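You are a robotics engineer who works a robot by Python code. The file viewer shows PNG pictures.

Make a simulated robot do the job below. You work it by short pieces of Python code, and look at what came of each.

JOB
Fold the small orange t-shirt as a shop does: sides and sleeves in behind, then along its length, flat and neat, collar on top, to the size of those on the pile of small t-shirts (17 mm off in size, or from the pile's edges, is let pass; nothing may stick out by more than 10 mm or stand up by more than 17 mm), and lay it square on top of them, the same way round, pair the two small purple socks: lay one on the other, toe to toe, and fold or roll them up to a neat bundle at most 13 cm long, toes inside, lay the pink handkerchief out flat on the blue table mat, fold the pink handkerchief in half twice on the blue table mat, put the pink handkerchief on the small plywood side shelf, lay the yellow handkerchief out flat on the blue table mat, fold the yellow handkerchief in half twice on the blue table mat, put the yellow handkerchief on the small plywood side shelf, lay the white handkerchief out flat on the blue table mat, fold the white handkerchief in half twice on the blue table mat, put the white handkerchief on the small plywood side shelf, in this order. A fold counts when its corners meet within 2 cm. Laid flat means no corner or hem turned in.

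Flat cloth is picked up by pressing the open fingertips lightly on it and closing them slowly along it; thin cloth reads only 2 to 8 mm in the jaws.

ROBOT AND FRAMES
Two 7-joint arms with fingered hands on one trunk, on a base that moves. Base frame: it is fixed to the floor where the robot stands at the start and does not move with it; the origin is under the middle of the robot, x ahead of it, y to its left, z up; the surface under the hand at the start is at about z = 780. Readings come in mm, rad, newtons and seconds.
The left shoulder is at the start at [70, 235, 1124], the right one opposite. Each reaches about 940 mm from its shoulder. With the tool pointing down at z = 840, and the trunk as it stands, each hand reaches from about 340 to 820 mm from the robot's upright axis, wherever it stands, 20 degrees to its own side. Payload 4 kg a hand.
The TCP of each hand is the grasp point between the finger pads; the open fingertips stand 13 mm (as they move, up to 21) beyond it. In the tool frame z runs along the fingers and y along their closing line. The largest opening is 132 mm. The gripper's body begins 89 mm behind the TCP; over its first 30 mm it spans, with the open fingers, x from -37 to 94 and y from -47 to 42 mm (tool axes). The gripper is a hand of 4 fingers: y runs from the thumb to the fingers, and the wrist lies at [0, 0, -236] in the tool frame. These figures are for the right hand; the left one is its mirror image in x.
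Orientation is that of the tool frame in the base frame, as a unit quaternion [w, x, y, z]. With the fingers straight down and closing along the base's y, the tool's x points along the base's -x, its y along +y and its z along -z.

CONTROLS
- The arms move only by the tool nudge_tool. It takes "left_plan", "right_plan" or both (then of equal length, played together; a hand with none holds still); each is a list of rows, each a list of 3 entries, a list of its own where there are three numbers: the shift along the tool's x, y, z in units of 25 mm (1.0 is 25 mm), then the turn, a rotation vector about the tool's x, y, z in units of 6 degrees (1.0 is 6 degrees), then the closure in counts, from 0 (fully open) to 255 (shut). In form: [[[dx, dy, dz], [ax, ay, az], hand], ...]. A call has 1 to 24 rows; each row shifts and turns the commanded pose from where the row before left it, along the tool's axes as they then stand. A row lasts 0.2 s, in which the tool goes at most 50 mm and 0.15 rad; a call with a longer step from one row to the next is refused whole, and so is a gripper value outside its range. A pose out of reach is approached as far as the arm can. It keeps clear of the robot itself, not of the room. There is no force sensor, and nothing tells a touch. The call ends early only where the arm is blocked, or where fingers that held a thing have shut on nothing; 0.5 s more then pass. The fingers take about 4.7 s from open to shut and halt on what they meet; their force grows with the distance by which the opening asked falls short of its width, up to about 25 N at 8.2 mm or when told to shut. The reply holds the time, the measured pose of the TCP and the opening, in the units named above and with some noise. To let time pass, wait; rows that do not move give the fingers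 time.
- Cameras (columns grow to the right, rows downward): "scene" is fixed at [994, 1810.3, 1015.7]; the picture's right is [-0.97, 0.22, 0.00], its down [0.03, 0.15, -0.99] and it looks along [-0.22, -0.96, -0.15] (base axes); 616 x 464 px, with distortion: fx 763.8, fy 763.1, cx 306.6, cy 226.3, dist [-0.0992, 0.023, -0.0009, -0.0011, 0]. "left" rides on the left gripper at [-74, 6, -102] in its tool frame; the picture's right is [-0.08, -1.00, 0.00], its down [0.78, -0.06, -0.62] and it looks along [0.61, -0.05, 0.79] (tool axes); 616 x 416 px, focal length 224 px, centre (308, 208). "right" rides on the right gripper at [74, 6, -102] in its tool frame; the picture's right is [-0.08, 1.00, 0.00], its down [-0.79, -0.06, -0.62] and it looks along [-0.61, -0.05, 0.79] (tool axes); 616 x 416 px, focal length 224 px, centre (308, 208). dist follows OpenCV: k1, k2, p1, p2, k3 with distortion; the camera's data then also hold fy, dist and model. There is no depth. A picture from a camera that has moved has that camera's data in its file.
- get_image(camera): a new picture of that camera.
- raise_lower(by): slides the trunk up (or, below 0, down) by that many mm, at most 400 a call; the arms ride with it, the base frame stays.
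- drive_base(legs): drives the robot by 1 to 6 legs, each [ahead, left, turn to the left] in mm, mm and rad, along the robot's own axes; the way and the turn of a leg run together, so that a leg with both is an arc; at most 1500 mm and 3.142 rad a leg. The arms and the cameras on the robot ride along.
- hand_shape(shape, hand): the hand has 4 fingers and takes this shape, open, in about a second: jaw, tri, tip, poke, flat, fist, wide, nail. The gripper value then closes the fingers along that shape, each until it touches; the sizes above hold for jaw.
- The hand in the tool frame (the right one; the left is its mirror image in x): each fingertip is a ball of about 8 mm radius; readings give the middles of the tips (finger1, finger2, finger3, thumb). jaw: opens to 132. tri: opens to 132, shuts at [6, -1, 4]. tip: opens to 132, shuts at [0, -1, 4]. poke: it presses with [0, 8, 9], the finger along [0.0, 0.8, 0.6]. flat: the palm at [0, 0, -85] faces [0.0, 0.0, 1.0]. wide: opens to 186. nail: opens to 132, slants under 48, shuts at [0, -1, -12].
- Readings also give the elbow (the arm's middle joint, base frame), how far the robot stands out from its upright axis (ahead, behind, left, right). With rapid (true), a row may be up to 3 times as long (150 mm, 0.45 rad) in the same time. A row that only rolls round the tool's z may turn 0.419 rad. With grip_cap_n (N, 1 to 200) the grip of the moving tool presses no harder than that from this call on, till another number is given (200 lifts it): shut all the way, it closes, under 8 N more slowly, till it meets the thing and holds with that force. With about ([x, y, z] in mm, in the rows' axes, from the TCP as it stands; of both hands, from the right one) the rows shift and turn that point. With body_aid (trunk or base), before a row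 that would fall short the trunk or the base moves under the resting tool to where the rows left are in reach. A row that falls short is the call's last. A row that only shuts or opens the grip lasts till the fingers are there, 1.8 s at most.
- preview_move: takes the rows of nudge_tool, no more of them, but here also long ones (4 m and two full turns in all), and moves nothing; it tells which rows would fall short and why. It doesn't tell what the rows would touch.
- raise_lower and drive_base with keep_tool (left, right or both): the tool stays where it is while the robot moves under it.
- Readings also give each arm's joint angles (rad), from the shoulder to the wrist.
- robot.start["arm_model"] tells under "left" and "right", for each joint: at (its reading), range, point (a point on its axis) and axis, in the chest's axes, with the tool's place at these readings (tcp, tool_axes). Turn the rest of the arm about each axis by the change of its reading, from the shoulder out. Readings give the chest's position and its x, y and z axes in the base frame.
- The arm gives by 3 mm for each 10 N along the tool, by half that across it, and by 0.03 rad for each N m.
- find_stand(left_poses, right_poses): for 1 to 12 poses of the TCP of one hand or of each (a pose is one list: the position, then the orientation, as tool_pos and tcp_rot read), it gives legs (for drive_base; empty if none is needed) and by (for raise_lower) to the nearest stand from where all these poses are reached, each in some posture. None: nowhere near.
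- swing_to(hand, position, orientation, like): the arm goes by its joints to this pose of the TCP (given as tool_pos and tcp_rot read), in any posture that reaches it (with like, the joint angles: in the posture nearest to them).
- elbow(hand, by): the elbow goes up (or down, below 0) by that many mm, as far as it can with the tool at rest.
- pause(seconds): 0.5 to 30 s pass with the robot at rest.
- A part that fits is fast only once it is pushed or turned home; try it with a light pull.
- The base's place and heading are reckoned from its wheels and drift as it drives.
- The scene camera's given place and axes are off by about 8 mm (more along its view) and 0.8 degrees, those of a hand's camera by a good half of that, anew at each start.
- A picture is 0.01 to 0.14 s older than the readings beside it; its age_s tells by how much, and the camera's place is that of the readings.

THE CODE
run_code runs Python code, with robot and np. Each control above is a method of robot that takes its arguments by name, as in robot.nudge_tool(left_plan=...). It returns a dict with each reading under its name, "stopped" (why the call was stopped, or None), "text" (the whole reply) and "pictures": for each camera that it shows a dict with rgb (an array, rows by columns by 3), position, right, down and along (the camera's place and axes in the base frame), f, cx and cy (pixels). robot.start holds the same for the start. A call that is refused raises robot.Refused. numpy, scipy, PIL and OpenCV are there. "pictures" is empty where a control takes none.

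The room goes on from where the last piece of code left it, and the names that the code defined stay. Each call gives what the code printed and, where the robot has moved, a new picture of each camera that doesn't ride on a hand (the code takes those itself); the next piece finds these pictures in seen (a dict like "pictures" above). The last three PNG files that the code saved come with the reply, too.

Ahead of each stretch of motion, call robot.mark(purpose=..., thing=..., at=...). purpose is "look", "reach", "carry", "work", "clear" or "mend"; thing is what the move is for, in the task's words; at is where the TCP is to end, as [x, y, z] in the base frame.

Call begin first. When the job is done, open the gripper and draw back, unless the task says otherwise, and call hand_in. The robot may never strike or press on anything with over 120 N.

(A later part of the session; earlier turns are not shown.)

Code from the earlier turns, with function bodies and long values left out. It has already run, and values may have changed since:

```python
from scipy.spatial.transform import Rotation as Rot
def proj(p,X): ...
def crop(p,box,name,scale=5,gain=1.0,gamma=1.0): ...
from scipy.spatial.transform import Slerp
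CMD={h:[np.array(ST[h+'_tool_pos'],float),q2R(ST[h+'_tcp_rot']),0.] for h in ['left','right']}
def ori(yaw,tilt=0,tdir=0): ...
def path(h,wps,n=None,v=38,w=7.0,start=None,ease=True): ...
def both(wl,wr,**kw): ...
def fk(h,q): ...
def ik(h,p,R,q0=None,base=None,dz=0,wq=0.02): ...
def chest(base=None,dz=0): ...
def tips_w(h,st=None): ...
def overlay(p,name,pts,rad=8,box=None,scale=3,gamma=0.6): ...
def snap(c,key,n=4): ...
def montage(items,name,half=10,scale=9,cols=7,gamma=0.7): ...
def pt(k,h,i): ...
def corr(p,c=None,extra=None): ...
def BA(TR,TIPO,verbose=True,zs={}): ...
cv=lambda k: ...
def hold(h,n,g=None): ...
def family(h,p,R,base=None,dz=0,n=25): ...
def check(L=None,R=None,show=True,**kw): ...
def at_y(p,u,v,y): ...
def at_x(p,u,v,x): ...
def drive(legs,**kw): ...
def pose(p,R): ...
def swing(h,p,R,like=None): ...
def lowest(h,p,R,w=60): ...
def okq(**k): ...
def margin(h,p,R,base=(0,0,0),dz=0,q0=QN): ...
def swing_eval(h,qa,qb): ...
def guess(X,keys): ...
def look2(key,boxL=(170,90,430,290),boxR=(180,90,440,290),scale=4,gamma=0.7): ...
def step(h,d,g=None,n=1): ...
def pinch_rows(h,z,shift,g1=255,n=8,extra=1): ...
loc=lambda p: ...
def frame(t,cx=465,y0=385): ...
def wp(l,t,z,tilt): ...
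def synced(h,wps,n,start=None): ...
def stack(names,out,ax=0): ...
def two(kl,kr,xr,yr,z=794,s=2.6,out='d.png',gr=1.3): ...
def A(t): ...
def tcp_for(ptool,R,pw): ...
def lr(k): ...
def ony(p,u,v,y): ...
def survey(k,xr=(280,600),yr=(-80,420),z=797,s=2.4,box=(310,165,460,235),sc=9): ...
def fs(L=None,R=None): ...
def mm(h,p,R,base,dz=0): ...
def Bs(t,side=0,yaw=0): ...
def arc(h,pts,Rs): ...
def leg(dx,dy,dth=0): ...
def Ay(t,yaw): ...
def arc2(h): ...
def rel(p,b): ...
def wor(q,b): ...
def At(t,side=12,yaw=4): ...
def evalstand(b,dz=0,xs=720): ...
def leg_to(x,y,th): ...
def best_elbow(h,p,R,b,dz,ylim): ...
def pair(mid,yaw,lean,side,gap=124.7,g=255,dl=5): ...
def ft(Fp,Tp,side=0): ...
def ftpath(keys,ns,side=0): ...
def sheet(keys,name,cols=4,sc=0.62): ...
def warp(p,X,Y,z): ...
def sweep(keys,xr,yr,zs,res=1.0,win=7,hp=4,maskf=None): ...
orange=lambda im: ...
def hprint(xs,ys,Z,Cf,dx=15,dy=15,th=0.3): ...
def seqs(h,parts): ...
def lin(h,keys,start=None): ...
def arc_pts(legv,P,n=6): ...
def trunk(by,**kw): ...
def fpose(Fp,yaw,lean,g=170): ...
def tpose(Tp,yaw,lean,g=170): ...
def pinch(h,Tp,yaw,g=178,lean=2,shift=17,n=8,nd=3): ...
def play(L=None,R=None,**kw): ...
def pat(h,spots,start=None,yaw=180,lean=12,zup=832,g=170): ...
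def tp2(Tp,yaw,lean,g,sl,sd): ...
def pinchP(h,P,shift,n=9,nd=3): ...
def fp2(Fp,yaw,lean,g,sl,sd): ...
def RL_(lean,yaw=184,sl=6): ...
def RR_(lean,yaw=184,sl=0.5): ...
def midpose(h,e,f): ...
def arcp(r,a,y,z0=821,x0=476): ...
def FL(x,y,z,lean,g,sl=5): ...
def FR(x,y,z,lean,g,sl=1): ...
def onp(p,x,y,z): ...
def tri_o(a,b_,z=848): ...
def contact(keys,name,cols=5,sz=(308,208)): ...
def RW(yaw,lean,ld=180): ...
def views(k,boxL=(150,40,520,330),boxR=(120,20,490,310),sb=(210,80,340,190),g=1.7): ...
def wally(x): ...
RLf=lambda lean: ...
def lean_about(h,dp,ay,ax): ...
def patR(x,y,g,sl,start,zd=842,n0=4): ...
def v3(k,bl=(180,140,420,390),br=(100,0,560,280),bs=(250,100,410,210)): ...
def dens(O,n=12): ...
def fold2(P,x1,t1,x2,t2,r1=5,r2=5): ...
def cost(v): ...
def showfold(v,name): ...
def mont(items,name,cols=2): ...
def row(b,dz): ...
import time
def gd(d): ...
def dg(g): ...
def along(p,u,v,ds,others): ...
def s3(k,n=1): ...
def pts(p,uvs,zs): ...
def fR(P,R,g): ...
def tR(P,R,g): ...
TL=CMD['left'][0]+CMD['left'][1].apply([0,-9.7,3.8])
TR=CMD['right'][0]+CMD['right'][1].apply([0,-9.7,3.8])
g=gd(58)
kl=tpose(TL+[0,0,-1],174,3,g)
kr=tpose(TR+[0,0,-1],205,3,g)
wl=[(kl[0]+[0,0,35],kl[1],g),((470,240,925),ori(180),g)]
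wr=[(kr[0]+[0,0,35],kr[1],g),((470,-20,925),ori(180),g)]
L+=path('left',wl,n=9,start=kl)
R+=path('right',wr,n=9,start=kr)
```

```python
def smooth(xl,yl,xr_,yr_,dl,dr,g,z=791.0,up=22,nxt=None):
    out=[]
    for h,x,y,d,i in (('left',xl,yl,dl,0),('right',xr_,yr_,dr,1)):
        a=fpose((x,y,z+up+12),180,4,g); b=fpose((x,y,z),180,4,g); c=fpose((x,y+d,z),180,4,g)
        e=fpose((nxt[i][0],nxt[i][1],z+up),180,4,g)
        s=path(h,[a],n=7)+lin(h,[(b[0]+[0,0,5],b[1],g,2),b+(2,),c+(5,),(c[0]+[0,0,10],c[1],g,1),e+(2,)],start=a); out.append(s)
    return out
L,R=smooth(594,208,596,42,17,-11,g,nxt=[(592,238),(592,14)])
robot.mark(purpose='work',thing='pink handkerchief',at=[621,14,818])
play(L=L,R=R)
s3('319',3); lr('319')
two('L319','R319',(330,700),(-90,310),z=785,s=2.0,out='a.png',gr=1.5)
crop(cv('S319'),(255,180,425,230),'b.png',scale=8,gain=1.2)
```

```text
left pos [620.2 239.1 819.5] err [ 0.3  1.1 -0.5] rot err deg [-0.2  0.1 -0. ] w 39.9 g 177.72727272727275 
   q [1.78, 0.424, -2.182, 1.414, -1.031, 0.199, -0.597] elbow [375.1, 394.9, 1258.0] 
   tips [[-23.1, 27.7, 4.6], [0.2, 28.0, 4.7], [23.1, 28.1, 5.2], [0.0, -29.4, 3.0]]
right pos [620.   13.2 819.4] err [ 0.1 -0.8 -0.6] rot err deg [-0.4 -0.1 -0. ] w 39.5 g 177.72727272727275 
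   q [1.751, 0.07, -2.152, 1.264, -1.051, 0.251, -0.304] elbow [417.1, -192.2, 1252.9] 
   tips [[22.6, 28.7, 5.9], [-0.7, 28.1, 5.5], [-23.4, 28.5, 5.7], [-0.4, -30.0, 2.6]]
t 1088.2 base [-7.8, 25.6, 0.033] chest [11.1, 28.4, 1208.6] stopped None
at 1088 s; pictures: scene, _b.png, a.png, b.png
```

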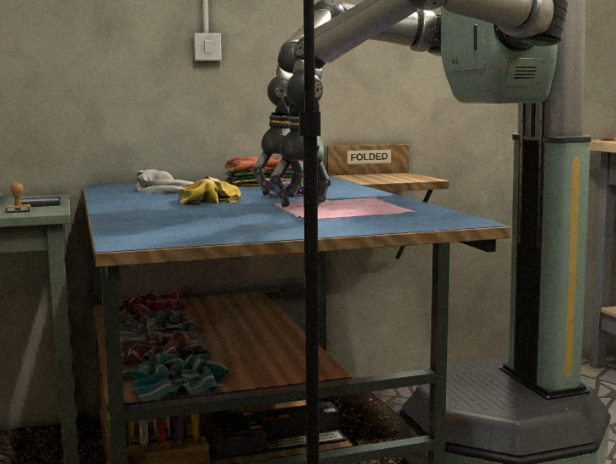

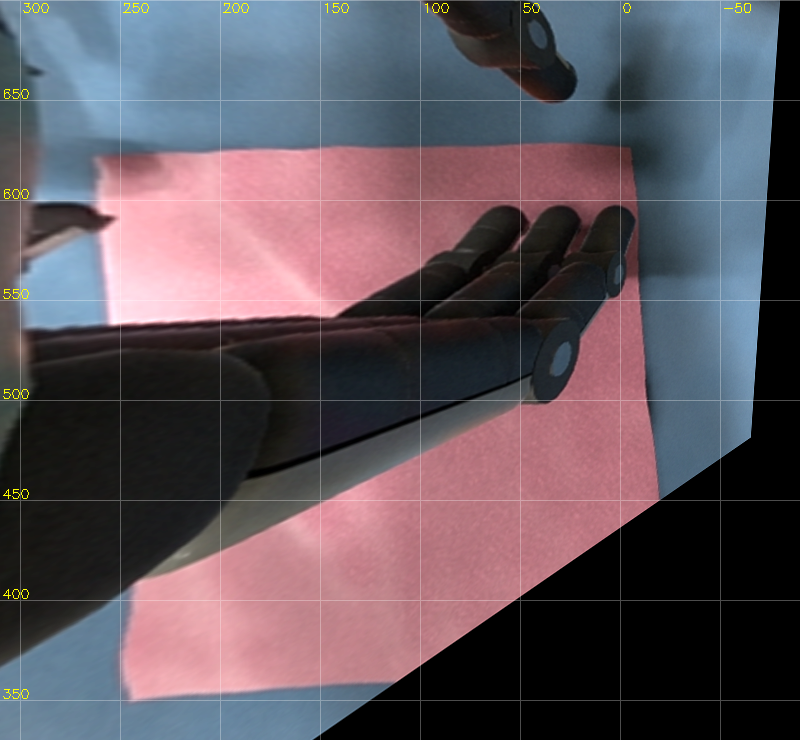

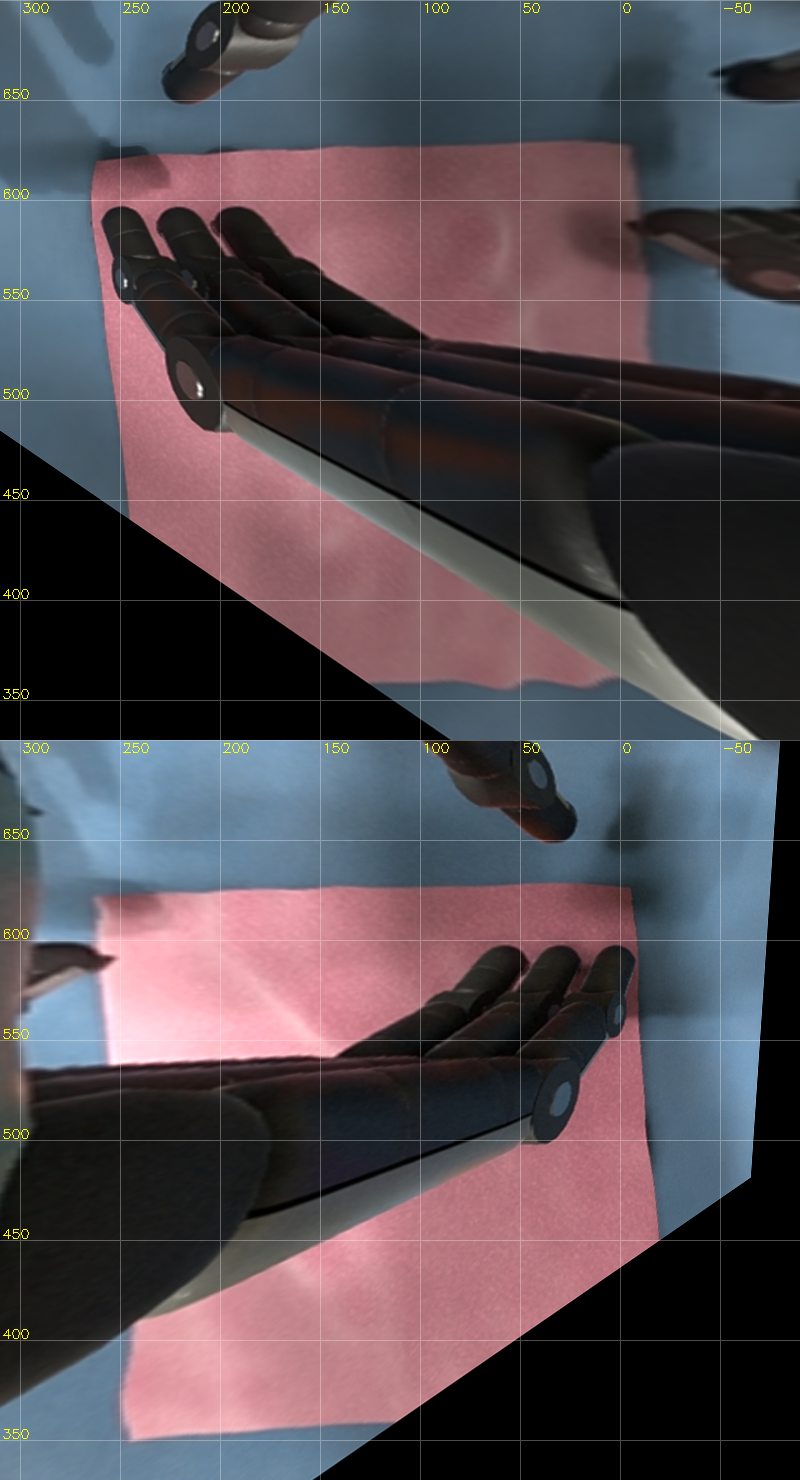

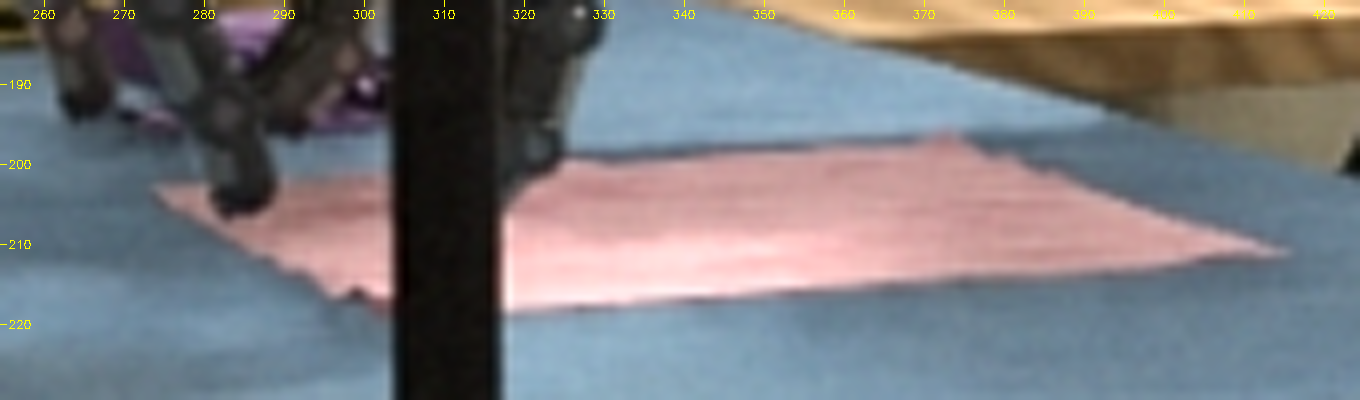

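```python
robot.pause(seconds=1.0)
def lvl(d,dz=2.2): return -float(np.degrees(np.arctan(dz/max(d,26))))
def pinch_f(h,F,yaw,d0,z=790.0,n=14,start=None,approach=True):
    """fingers stand at F, thumb travels"""
    F=np.array([F[0],F[1],z]); keys=[]
    if approach:
        keys+=[fpose(F+[0,0,7],yaw,lvl(d0),gd(d0))+(3,),fpose(F,yaw,lvl(d0),gd(d0))+(2,)]
    for i in range(1,n+1):
        d=d0+(18-d0)*i/n; keys.append(fpose(F,yaw,lvl(d),min(255,gd(d)))+(1,))
    keys.append(keys[-1][:3]+(3,))
    return lin(h,keys,start=start)
L=pinch_f('left',(581,239),182,54); R=pinch_f('right',(587,13),182,54)
robot.mark(purpose='reach',thing='pink handkerchief',at=[float(x) for x in R[-1][0]])
play(L=L[:14],R=R[:14])
print(tips_w('left'),tips_w('right'))
s3('320',2)
mont([('L320',(220,110,400,260),4,1.4),('R320',(220,110,400,260),4,1.6)],'a.png')
```

```text
left pos [596.4 240.2 795.5] err [0.4 0.7 1.6] rot err deg [-0.2 -0.3  0. ] w 17.8 g 230.16233766233768 
   q [1.721, 0.379, -2.189, 1.314, -1.084, 0.318, -0.616] elbow [382.9, 381.1, 1239.1] 
   tips [[-22.2, 12.3, 2.5], [0.1, 11.5, 2.9], [23.3, 14.1, 3.3], [0.5, -12.0, -0.1]]
right pos [601.8  13.3 794.7] err [-0.2 -0.2  0.8] rot err deg [-0.3 -0.4  0. ] w 12.2 g 230.16233766233768 
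   q [1.688, 0.016, -2.183, 1.127, -1.077, 0.403, -0.412] elbow [417.9, -174.2, 1229.9] 
   tips [[23.5, 10.0, 3.0], [0.1, 10.3, 2.7], [-23.2, 8.7, 3.7], [-0.3, -7.7, 0.2]]
t 1092.5 base [-7.9, 25.6, 0.033] chest [10.1, 28.2, 1208.4] stopped None
[[583.2 261.9 793.8]
 [584.7 239.7 793.4]
 [582.9 216.4 793.2]
 [608.4 240.1 794.8]] [[592.5 -10.6 792.5]
 [591.4  12.8 792.7]
 [592.1  36.1 791.4]
 [609.5  13.9 794. ]]
at 1092 s; pictures: scene, _t.png, a.png
```

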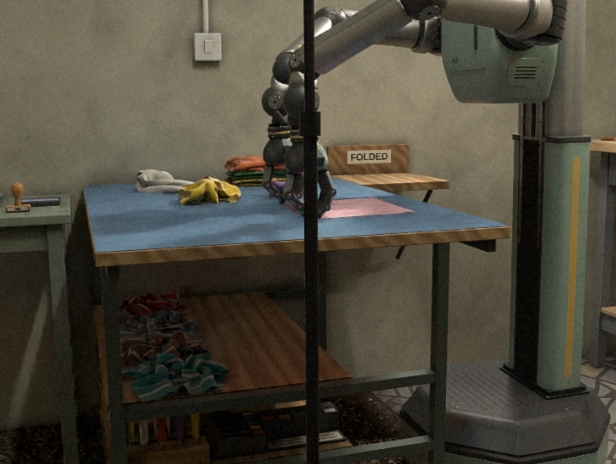

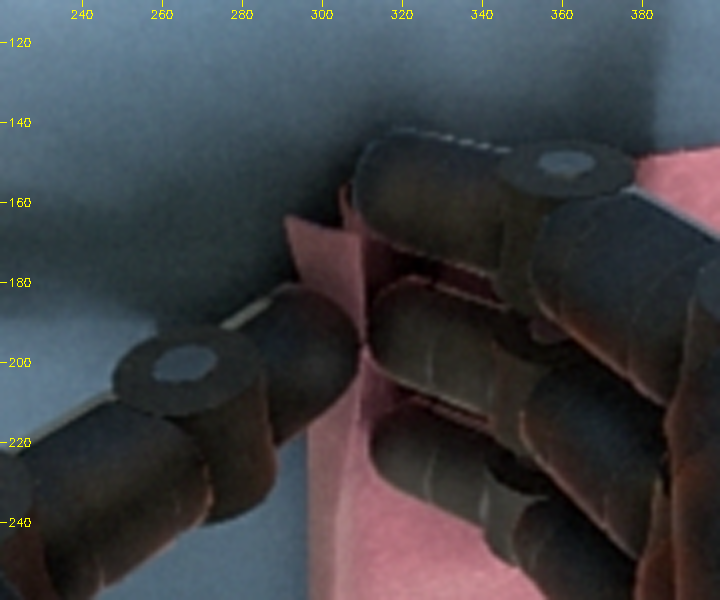

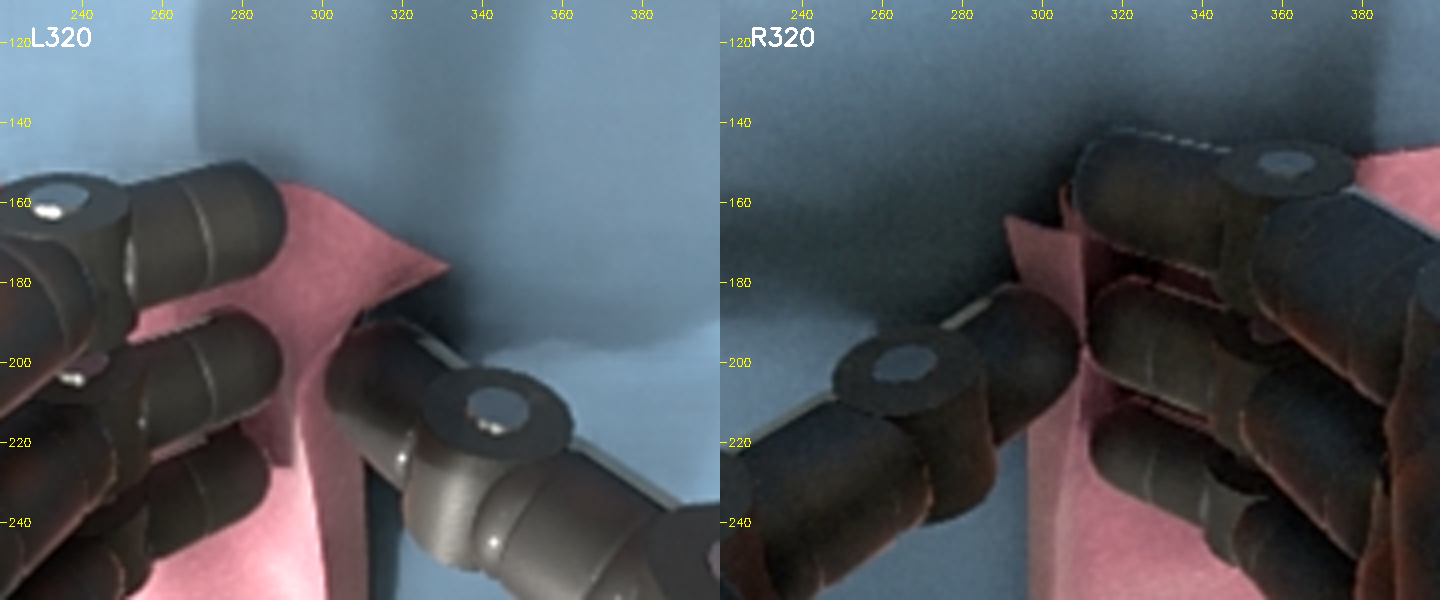

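```python
def fin(h,dx=-3):
    p,R_,_=CMD[h]; k=(p+[dx,0,1.5],R_,255)
    return lin(h,[k+(2,),k+(3,)])
robot.mark(purpose='work',thing='pink handkerchief',at=[585,13,825])
L=fin('left'); R=fin('right',-1)
L+=lin('left',[(L[-1][0]+[-8,0,28],ori(182),255,3)],start=L[-1]); R+=lin('right',[(R[-1][0]+[-8,0,28],ori(182),255,3)],start=R[-1])
play(L=L,R=R)
print(tips_w('left'),tips_w('right'))
s3('321',2)
mont([('L321',(220,110,400,260),4,1.4),('R321',(220,110,400,260),4,1.6)],'a.png')
crop(cv('S321'),(255,160,425,230),'b.png',scale=8,gain=1.2)
```

```text
left pos [585.2 240.4 823.2] err [ 0.2  0.9 -0.2] rot err deg [-0.4  0.1  0.3] w 6.6 g 255.0 
   q [1.794, 0.461, -2.173, 1.497, -1.072, 0.227, -0.531] elbow [369.2, 407.0, 1264.0] 
   tips [[-22.6, 6.2, 3.4], [-0.7, 10.2, 5.5], [23.9, 8.5, 4.0], [-0.4, -6.6, 0.5]]
right pos [592.7  12.8 822.3] err [-0.3 -0.7 -1.1] rot err deg [ 0.  -0.5 -0.1] w 2.8 g 255.0 
   q [1.752, 0.096, -2.128, 1.321, -1.077, 0.284, -0.319] elbow [417.1, -200.9, 1256.0] 
   tips [[22.2, 2.7, 2.5], [-0.8, 10.3, 5.4], [-23.5, 2.6, 2.5], [-0.3, -6.0, 0.7]]
t 1094.6 base [-7.8, 25.6, 0.033] chest [10.9, 28.5, 1210.8] stopped None
[[578.1 262.7 819.7]
 [575.  240.7 817.7]
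 [577.6 216.2 819.4]
 [591.8 241.1 822.7]] [[590.8  -9.5 819.8]
 [582.4  13.3 816.8]
 [589.3  36.2 819.8]
 [598.7  13.3 821.7]]
at 1095 s; pictures: scene, _t.png, a.png, b.png
```

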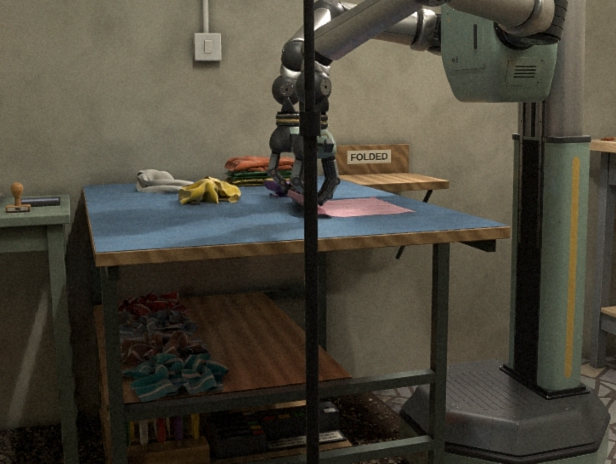

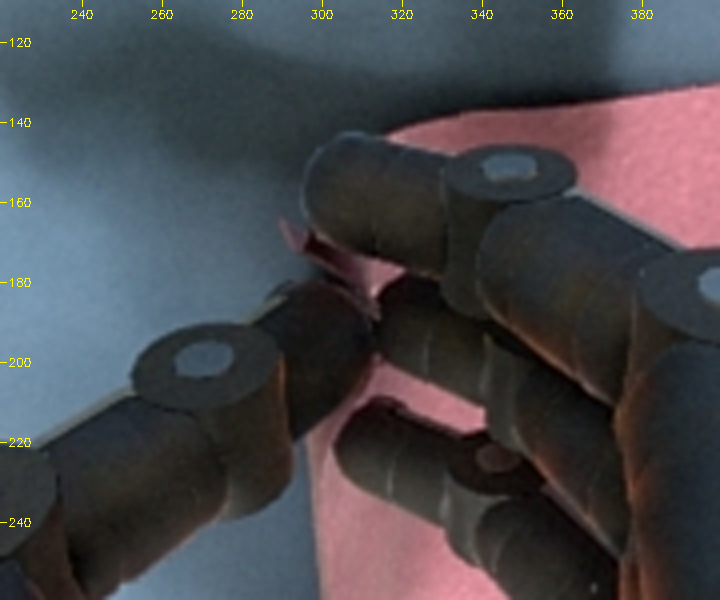

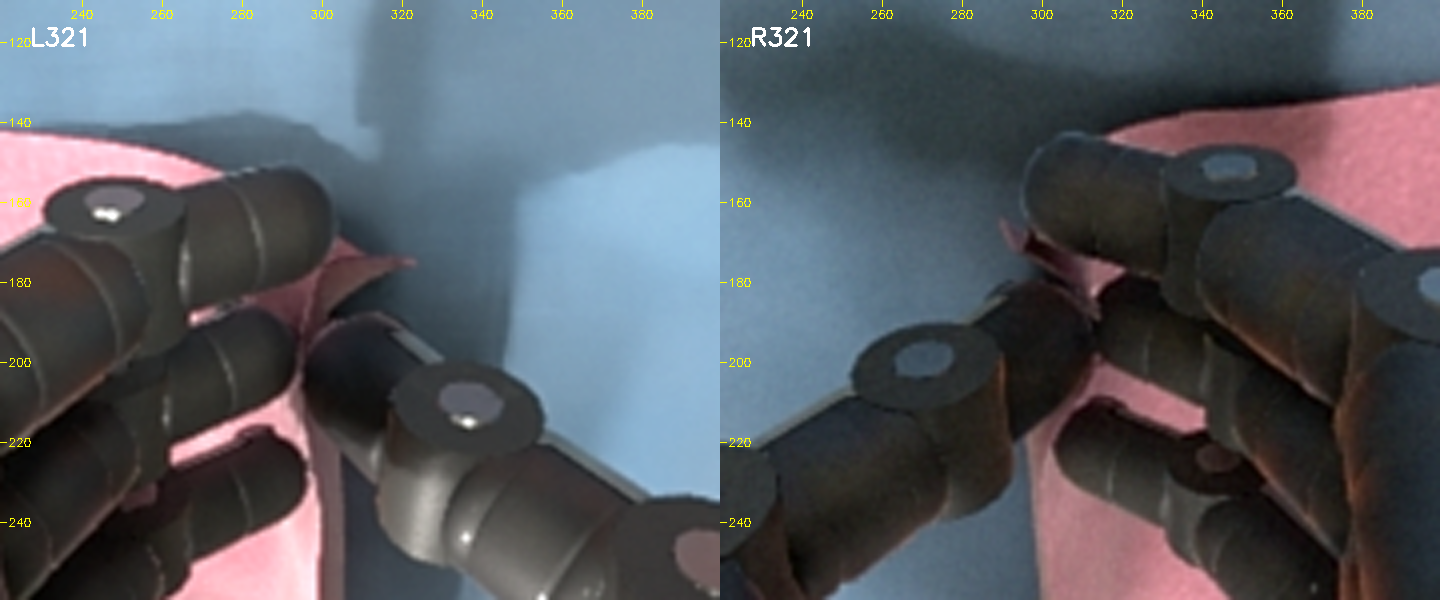

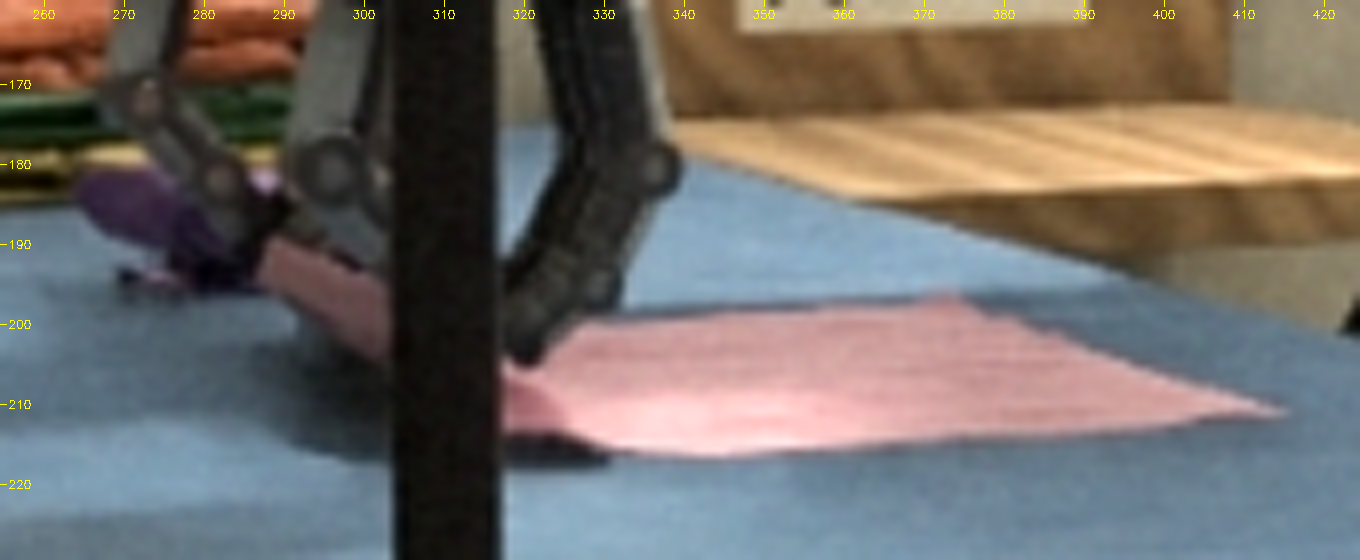

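```python
def arc(h,p1,apex,R1,stop=1.0,n=18):
    p0,R0,g0=CMD[h]; p1=np.array(p1,float); wps=[]
    for f,zz in ((0.14,0.62),(0.36,0.98),(0.58,0.95),(0.80,0.5)):
        p=p0+(p1-p0)*f; p[2]=p[2]+(apex-p[2])*zz; wps.append((p,Slerp([0,1],Rot.concatenate([R0,R1]))([f])[0],255))
    wps.append((p1,R1,255)); return path(h,wps,n=n)
L=arc('left',(388,220,812),884,ori(181)); R=arc('right',(396,-7,812),884,ori(181))
robot.mark(purpose='work',thing='pink handkerchief',at=[396,-7,812])
play(L=L,R=R)
s3('322',2)
two('L322','R322',(310,560),(-90,310),z=785,s=2.6,out='a.png',gr=1.5)
crop(cv('S322'),(310,160,440,230),'b.png',scale=9,gain=1.2)
```

```text
left pos [387.4 221.1 811.3] err [-0.6  1.1 -0.7] rot err deg [ 0.1 -0.1  0.1] w 5.6 g 255 
   q [1.796, 0.667, -2.154, 2.227, -1.11, -0.133, -0.103] elbow [334.0, 469.1, 1257.2] 
   tips [[-23.5, 4.4, 2.3], [-0.3, 10.9, 5.1], [23.2, 7.2, 4.3], [-0.4, -6.6, 0.5]]
right pos [395.4  -7.8 809.2] err [-0.6 -0.8 -2.8] rot err deg [-0.3 -0.2  0.1] w 2.4 g 255 
   q [1.749, 0.258, -2.056, 2.066, -1.112, -0.065, 0.197] elbow [413.0, -256.0, 1255.0] 
   tips [[22.2, 2.7, 2.5], [-0.8, 10.3, 5.4], [-23.5, 2.6, 2.5], [-0.3, -6.0, 0.7]]
t 1098.7 base [-7.8, 25.6, 0.033] chest [9.8, 28.2, 1210.1] stopped None
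at 1100 s; pictures: scene, _b.png, a.png, b.png
```

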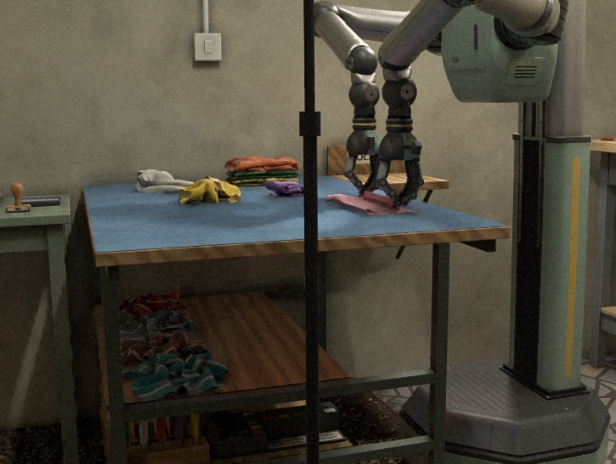

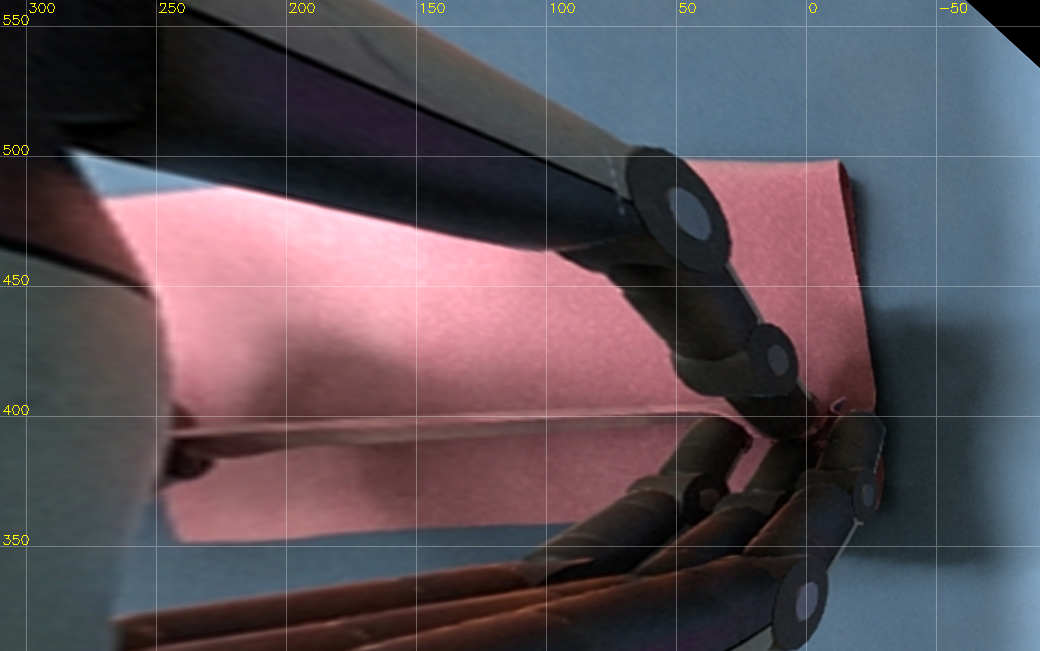

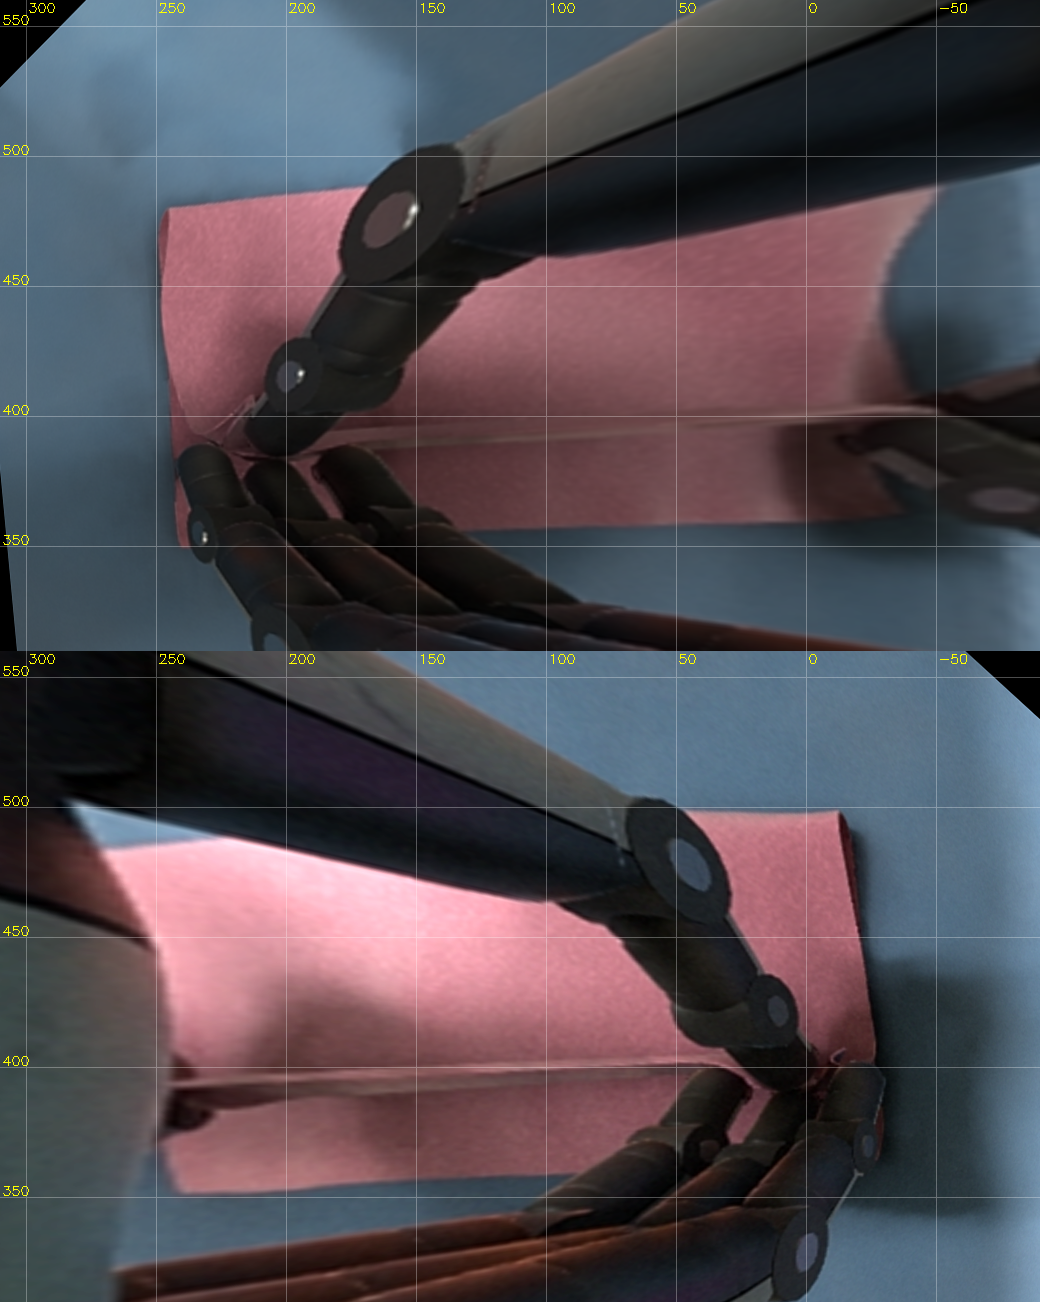

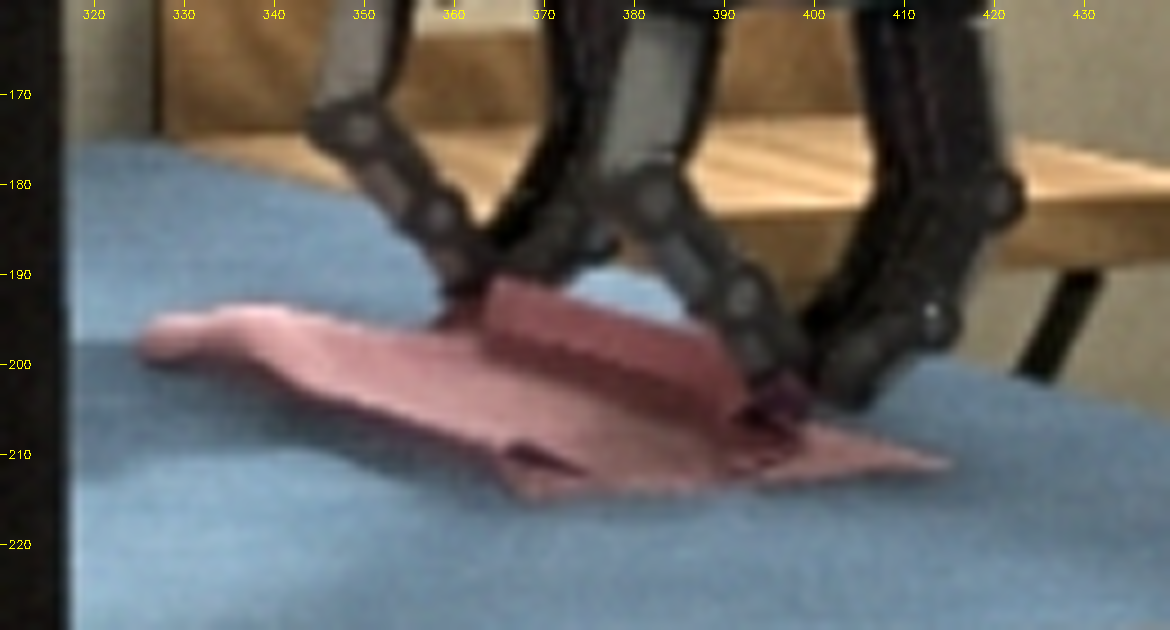

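```python
L_,R_,S_=cv('L322'),cv('R322'),cv('S322')
crop(L_,(270,110,500,260),'a.png',scale=5,gain=1.4)
crop(R_,(110,110,340,260),'b.png',scale=5,gain=1.6)
crop(S_,(355,185,420,220),'c.png',scale=16,gain=1.3)
for X in [(472,247,792),(482,247,792),(350,242,785),(387,221,807),(489,-15,792),(358,-30,785)]: print(X,proj(S_,np.array(X,float)),proj(L_,np.array(X,float)),proj(R_,np.array(X,float)))
```

```text
(472, 247, 792) [368.  210.1] [444.9 161.7] [258.3 345.9]
(482, 247, 792) [363.7 210.3] [461.  163.2] [250.9 346. ]
(350, 242, 785) [419.3 210.6] [240.8 146.7] [348.5 337.1]
(387, 221, 807) [400.5 200.3] [298.5 200.9] [321.7 349.4]
(489, -15, 792) [328.7 196.8] [364.2 344.3] [159.1 176. ]
(358, -30, 785) [376.4 196.8] [265.1 339.4] [366.2 140.8]
at 1100 s; pictures: a.png, b.png, c.png
```

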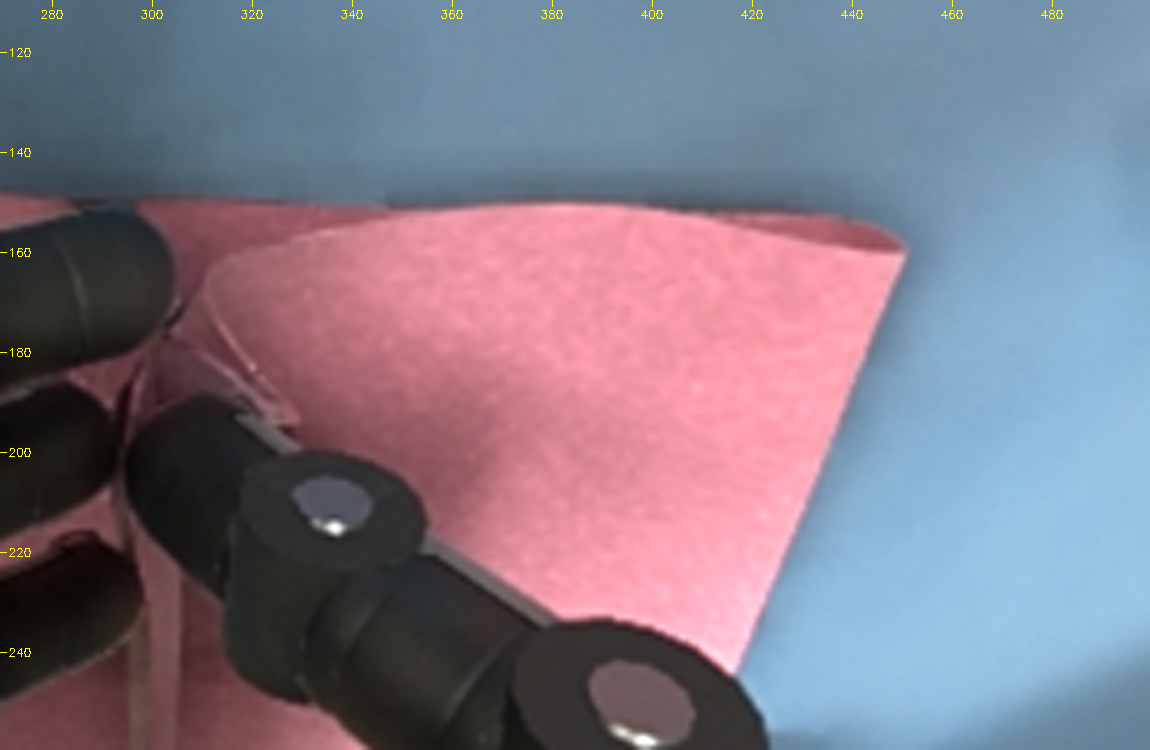

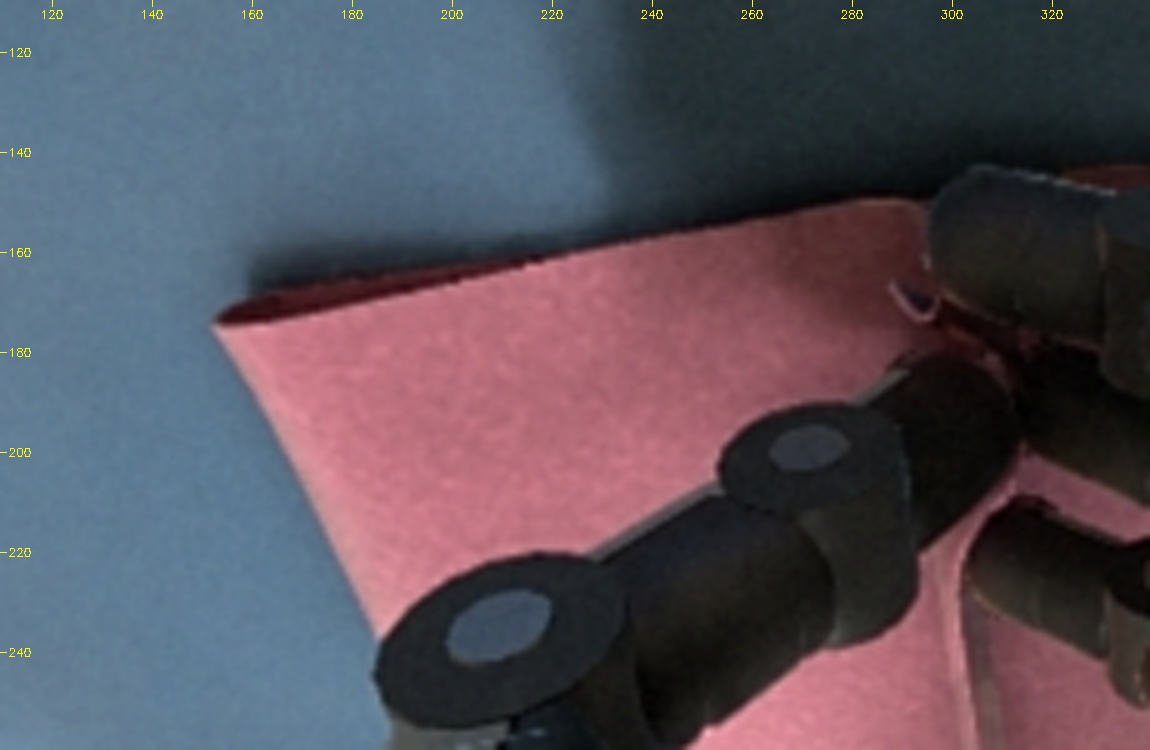

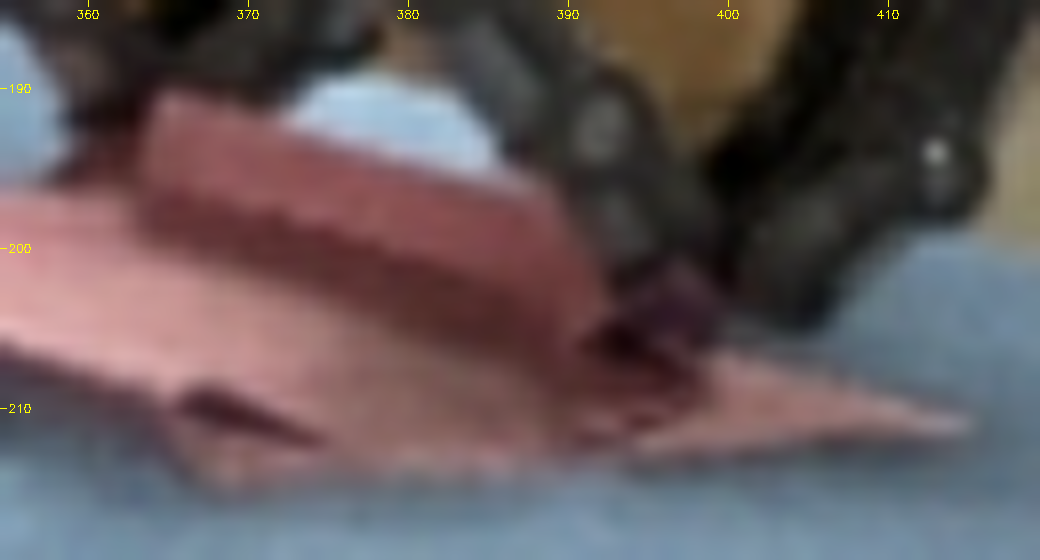

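```python
g=gd(60)
a_l=(np.array([397,221,812.]),ori(181),255); b_l=(np.array([394,221,802.]),ori(181),255)
a_r=(np.array([395,-7,810.]),ori(181),255); b_r=(np.array([393,-7,804.]),ori(181),255)
kl=tpose((402,221,798),181,4,g); kr=tpose((401,-7,800),181,4,g)
L=lin('left',[a_l+(2,),b_l+(2,),kl+(7,)]); R=lin('right',[a_r+(2,),b_r+(2,),kr+(7,)])
robot.mark(purpose='work',thing='pink handkerchief',at=[float(x) for x in kr[0]])
play(L=L,R=R)
s3('323',2)
two('L323','R323',(310,560),(-90,310),z=786,s=2.6,out='a.png',gr=1.5)
crop(cv('S323'),(310,160,440,230),'b.png',scale=9,gain=1.2)
```

```text
left pos [370.8 222.1 802.9] err [-0.8  1.6 -1. ] rot err deg [ 0.  -0.1  0.1] w 42.7 g 173.86363636363637 
   q [1.782, 0.658, -2.166, 2.213, -1.105, -0.08, -0.112] elbow [336.9, 467.1, 1252.1] 
   tips [[-22.9, 28.3, 5.7], [0.0, 28.7, 4.6], [23.1, 29.3, 5.6], [0.5, -31.3, 3.1]]
right pos [370.9  -7.8 803.2] err [ 0.3 -0.3 -2.7] rot err deg [ 0.  -0.4 -0.2] w 40.9 g 173.86363636363637 
   q [1.719, 0.267, -2.046, 2.086, -1.108, -0.031, 0.213] elbow [414.0, -259.1, 1244.9] 
   tips [[23.3, 28.4, 4.9], [-0.3, 28.9, 5.1], [-22.6, 28.7, 4.8], [-0.6, -31.1, 4.0]]
t 1103.5 base [-7.8, 25.6, 0.033] chest [9.7, 28.2, 1209.7] stopped None
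at 1104 s; pictures: scene, _b.png, a.png, b.png
```

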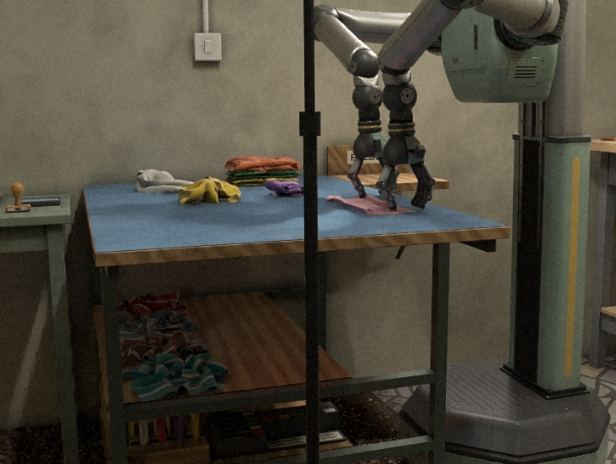

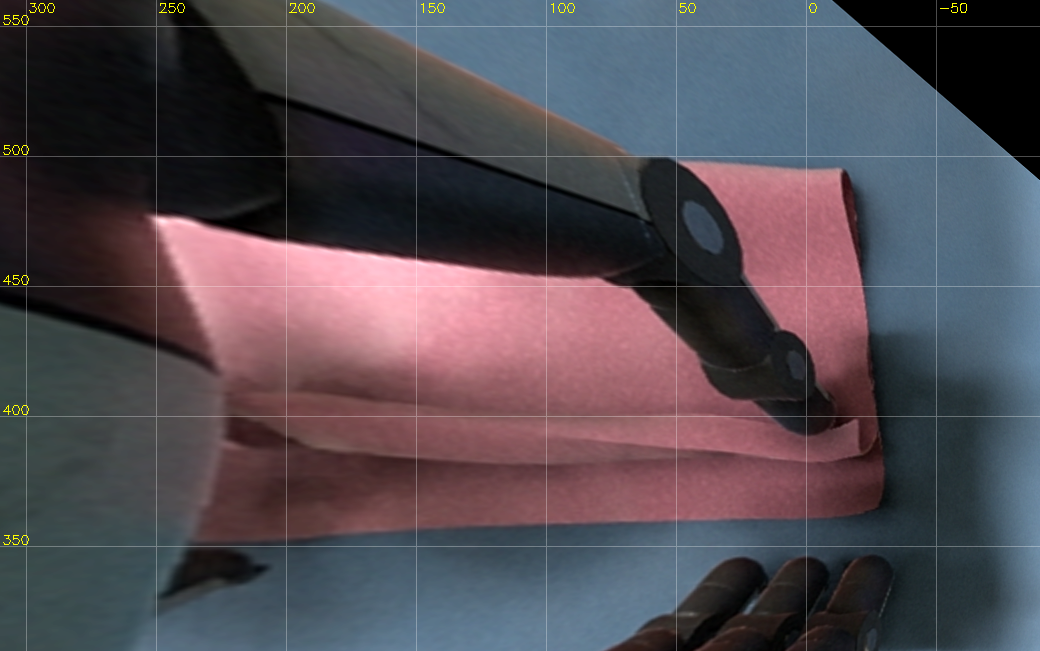

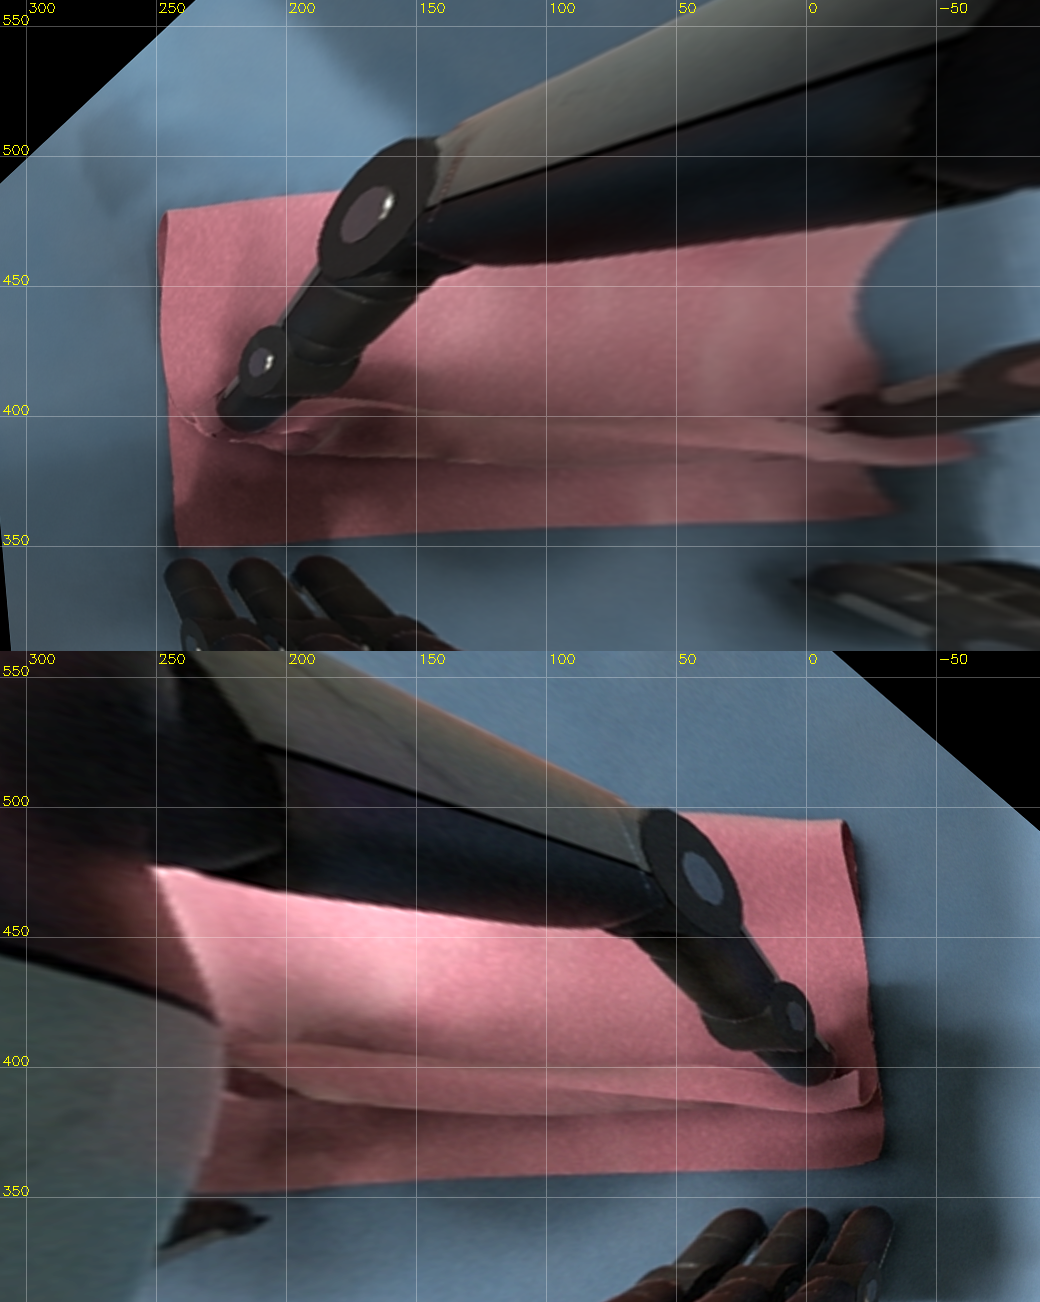

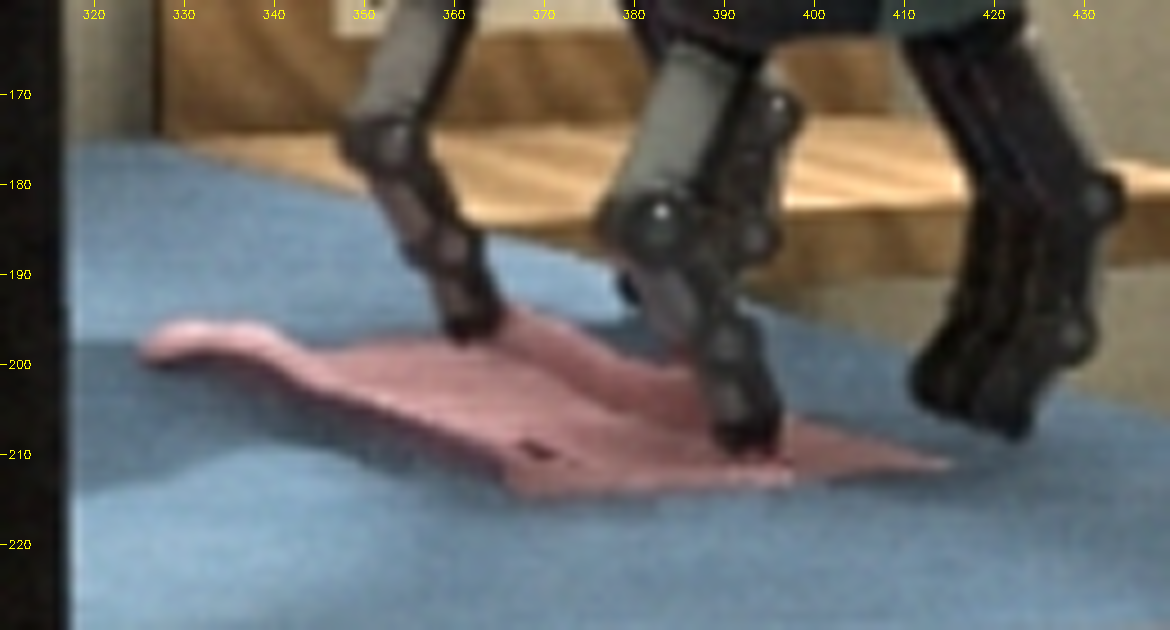

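```python
kl=tpose((412,221,822),181,4,g); kr=tpose((411,-7,824),181,4,g)
robot.mark(purpose='clear',thing='pink handkerchief',at=[float(x) for x in kr[0]])
play(L=lin('left',[kl+(4,)]),R=lin('right',[kr+(4,)]))
time.sleep(1)
s3('324',2)
two('L324','R324',(310,560),(-90,310),z=786,s=2.6,out='a.png',gr=1.5)
crop(cv('S324'),(310,160,440,230),'b.png',scale=9,gain=1.2)
```

```text
left pos [380.9 221.9 827.6] err [-0.7  1.4 -0.3] rot err deg [ 0.  -0.1  0.1] w 42.3 g 173.86363636363637 
   q [1.833, 0.67, -2.133, 2.218, -1.138, -0.014, -0.11] elbow [332.1, 469.0, 1267.1] 
   tips [[-22.9, 28.3, 5.7], [0.0, 28.7, 4.6], [23.1, 29.3, 5.6], [0.5, -31.3, 3.1]]
right pos [381.3  -7.7 827.6] err [ 0.7 -0.2 -2.3] rot err deg [ 0.1 -0.4 -0.2] w 40.9 g 173.86363636363637 
   q [1.766, 0.286, -2.011, 2.089, -1.134, 0.028, 0.208] elbow [411.0, -265.0, 1262.0] 
   tips [[23.3, 28.4, 4.9], [-0.3, 28.9, 5.1], [-22.6, 28.7, 4.8], [-0.6, -31.1, 4.0]]
t 1104.6 base [-7.7, 25.6, 0.033] chest [9.7, 28.2, 1209.7] stopped None
at 1105 s; pictures: scene, _b.png, a.png, b.png
```

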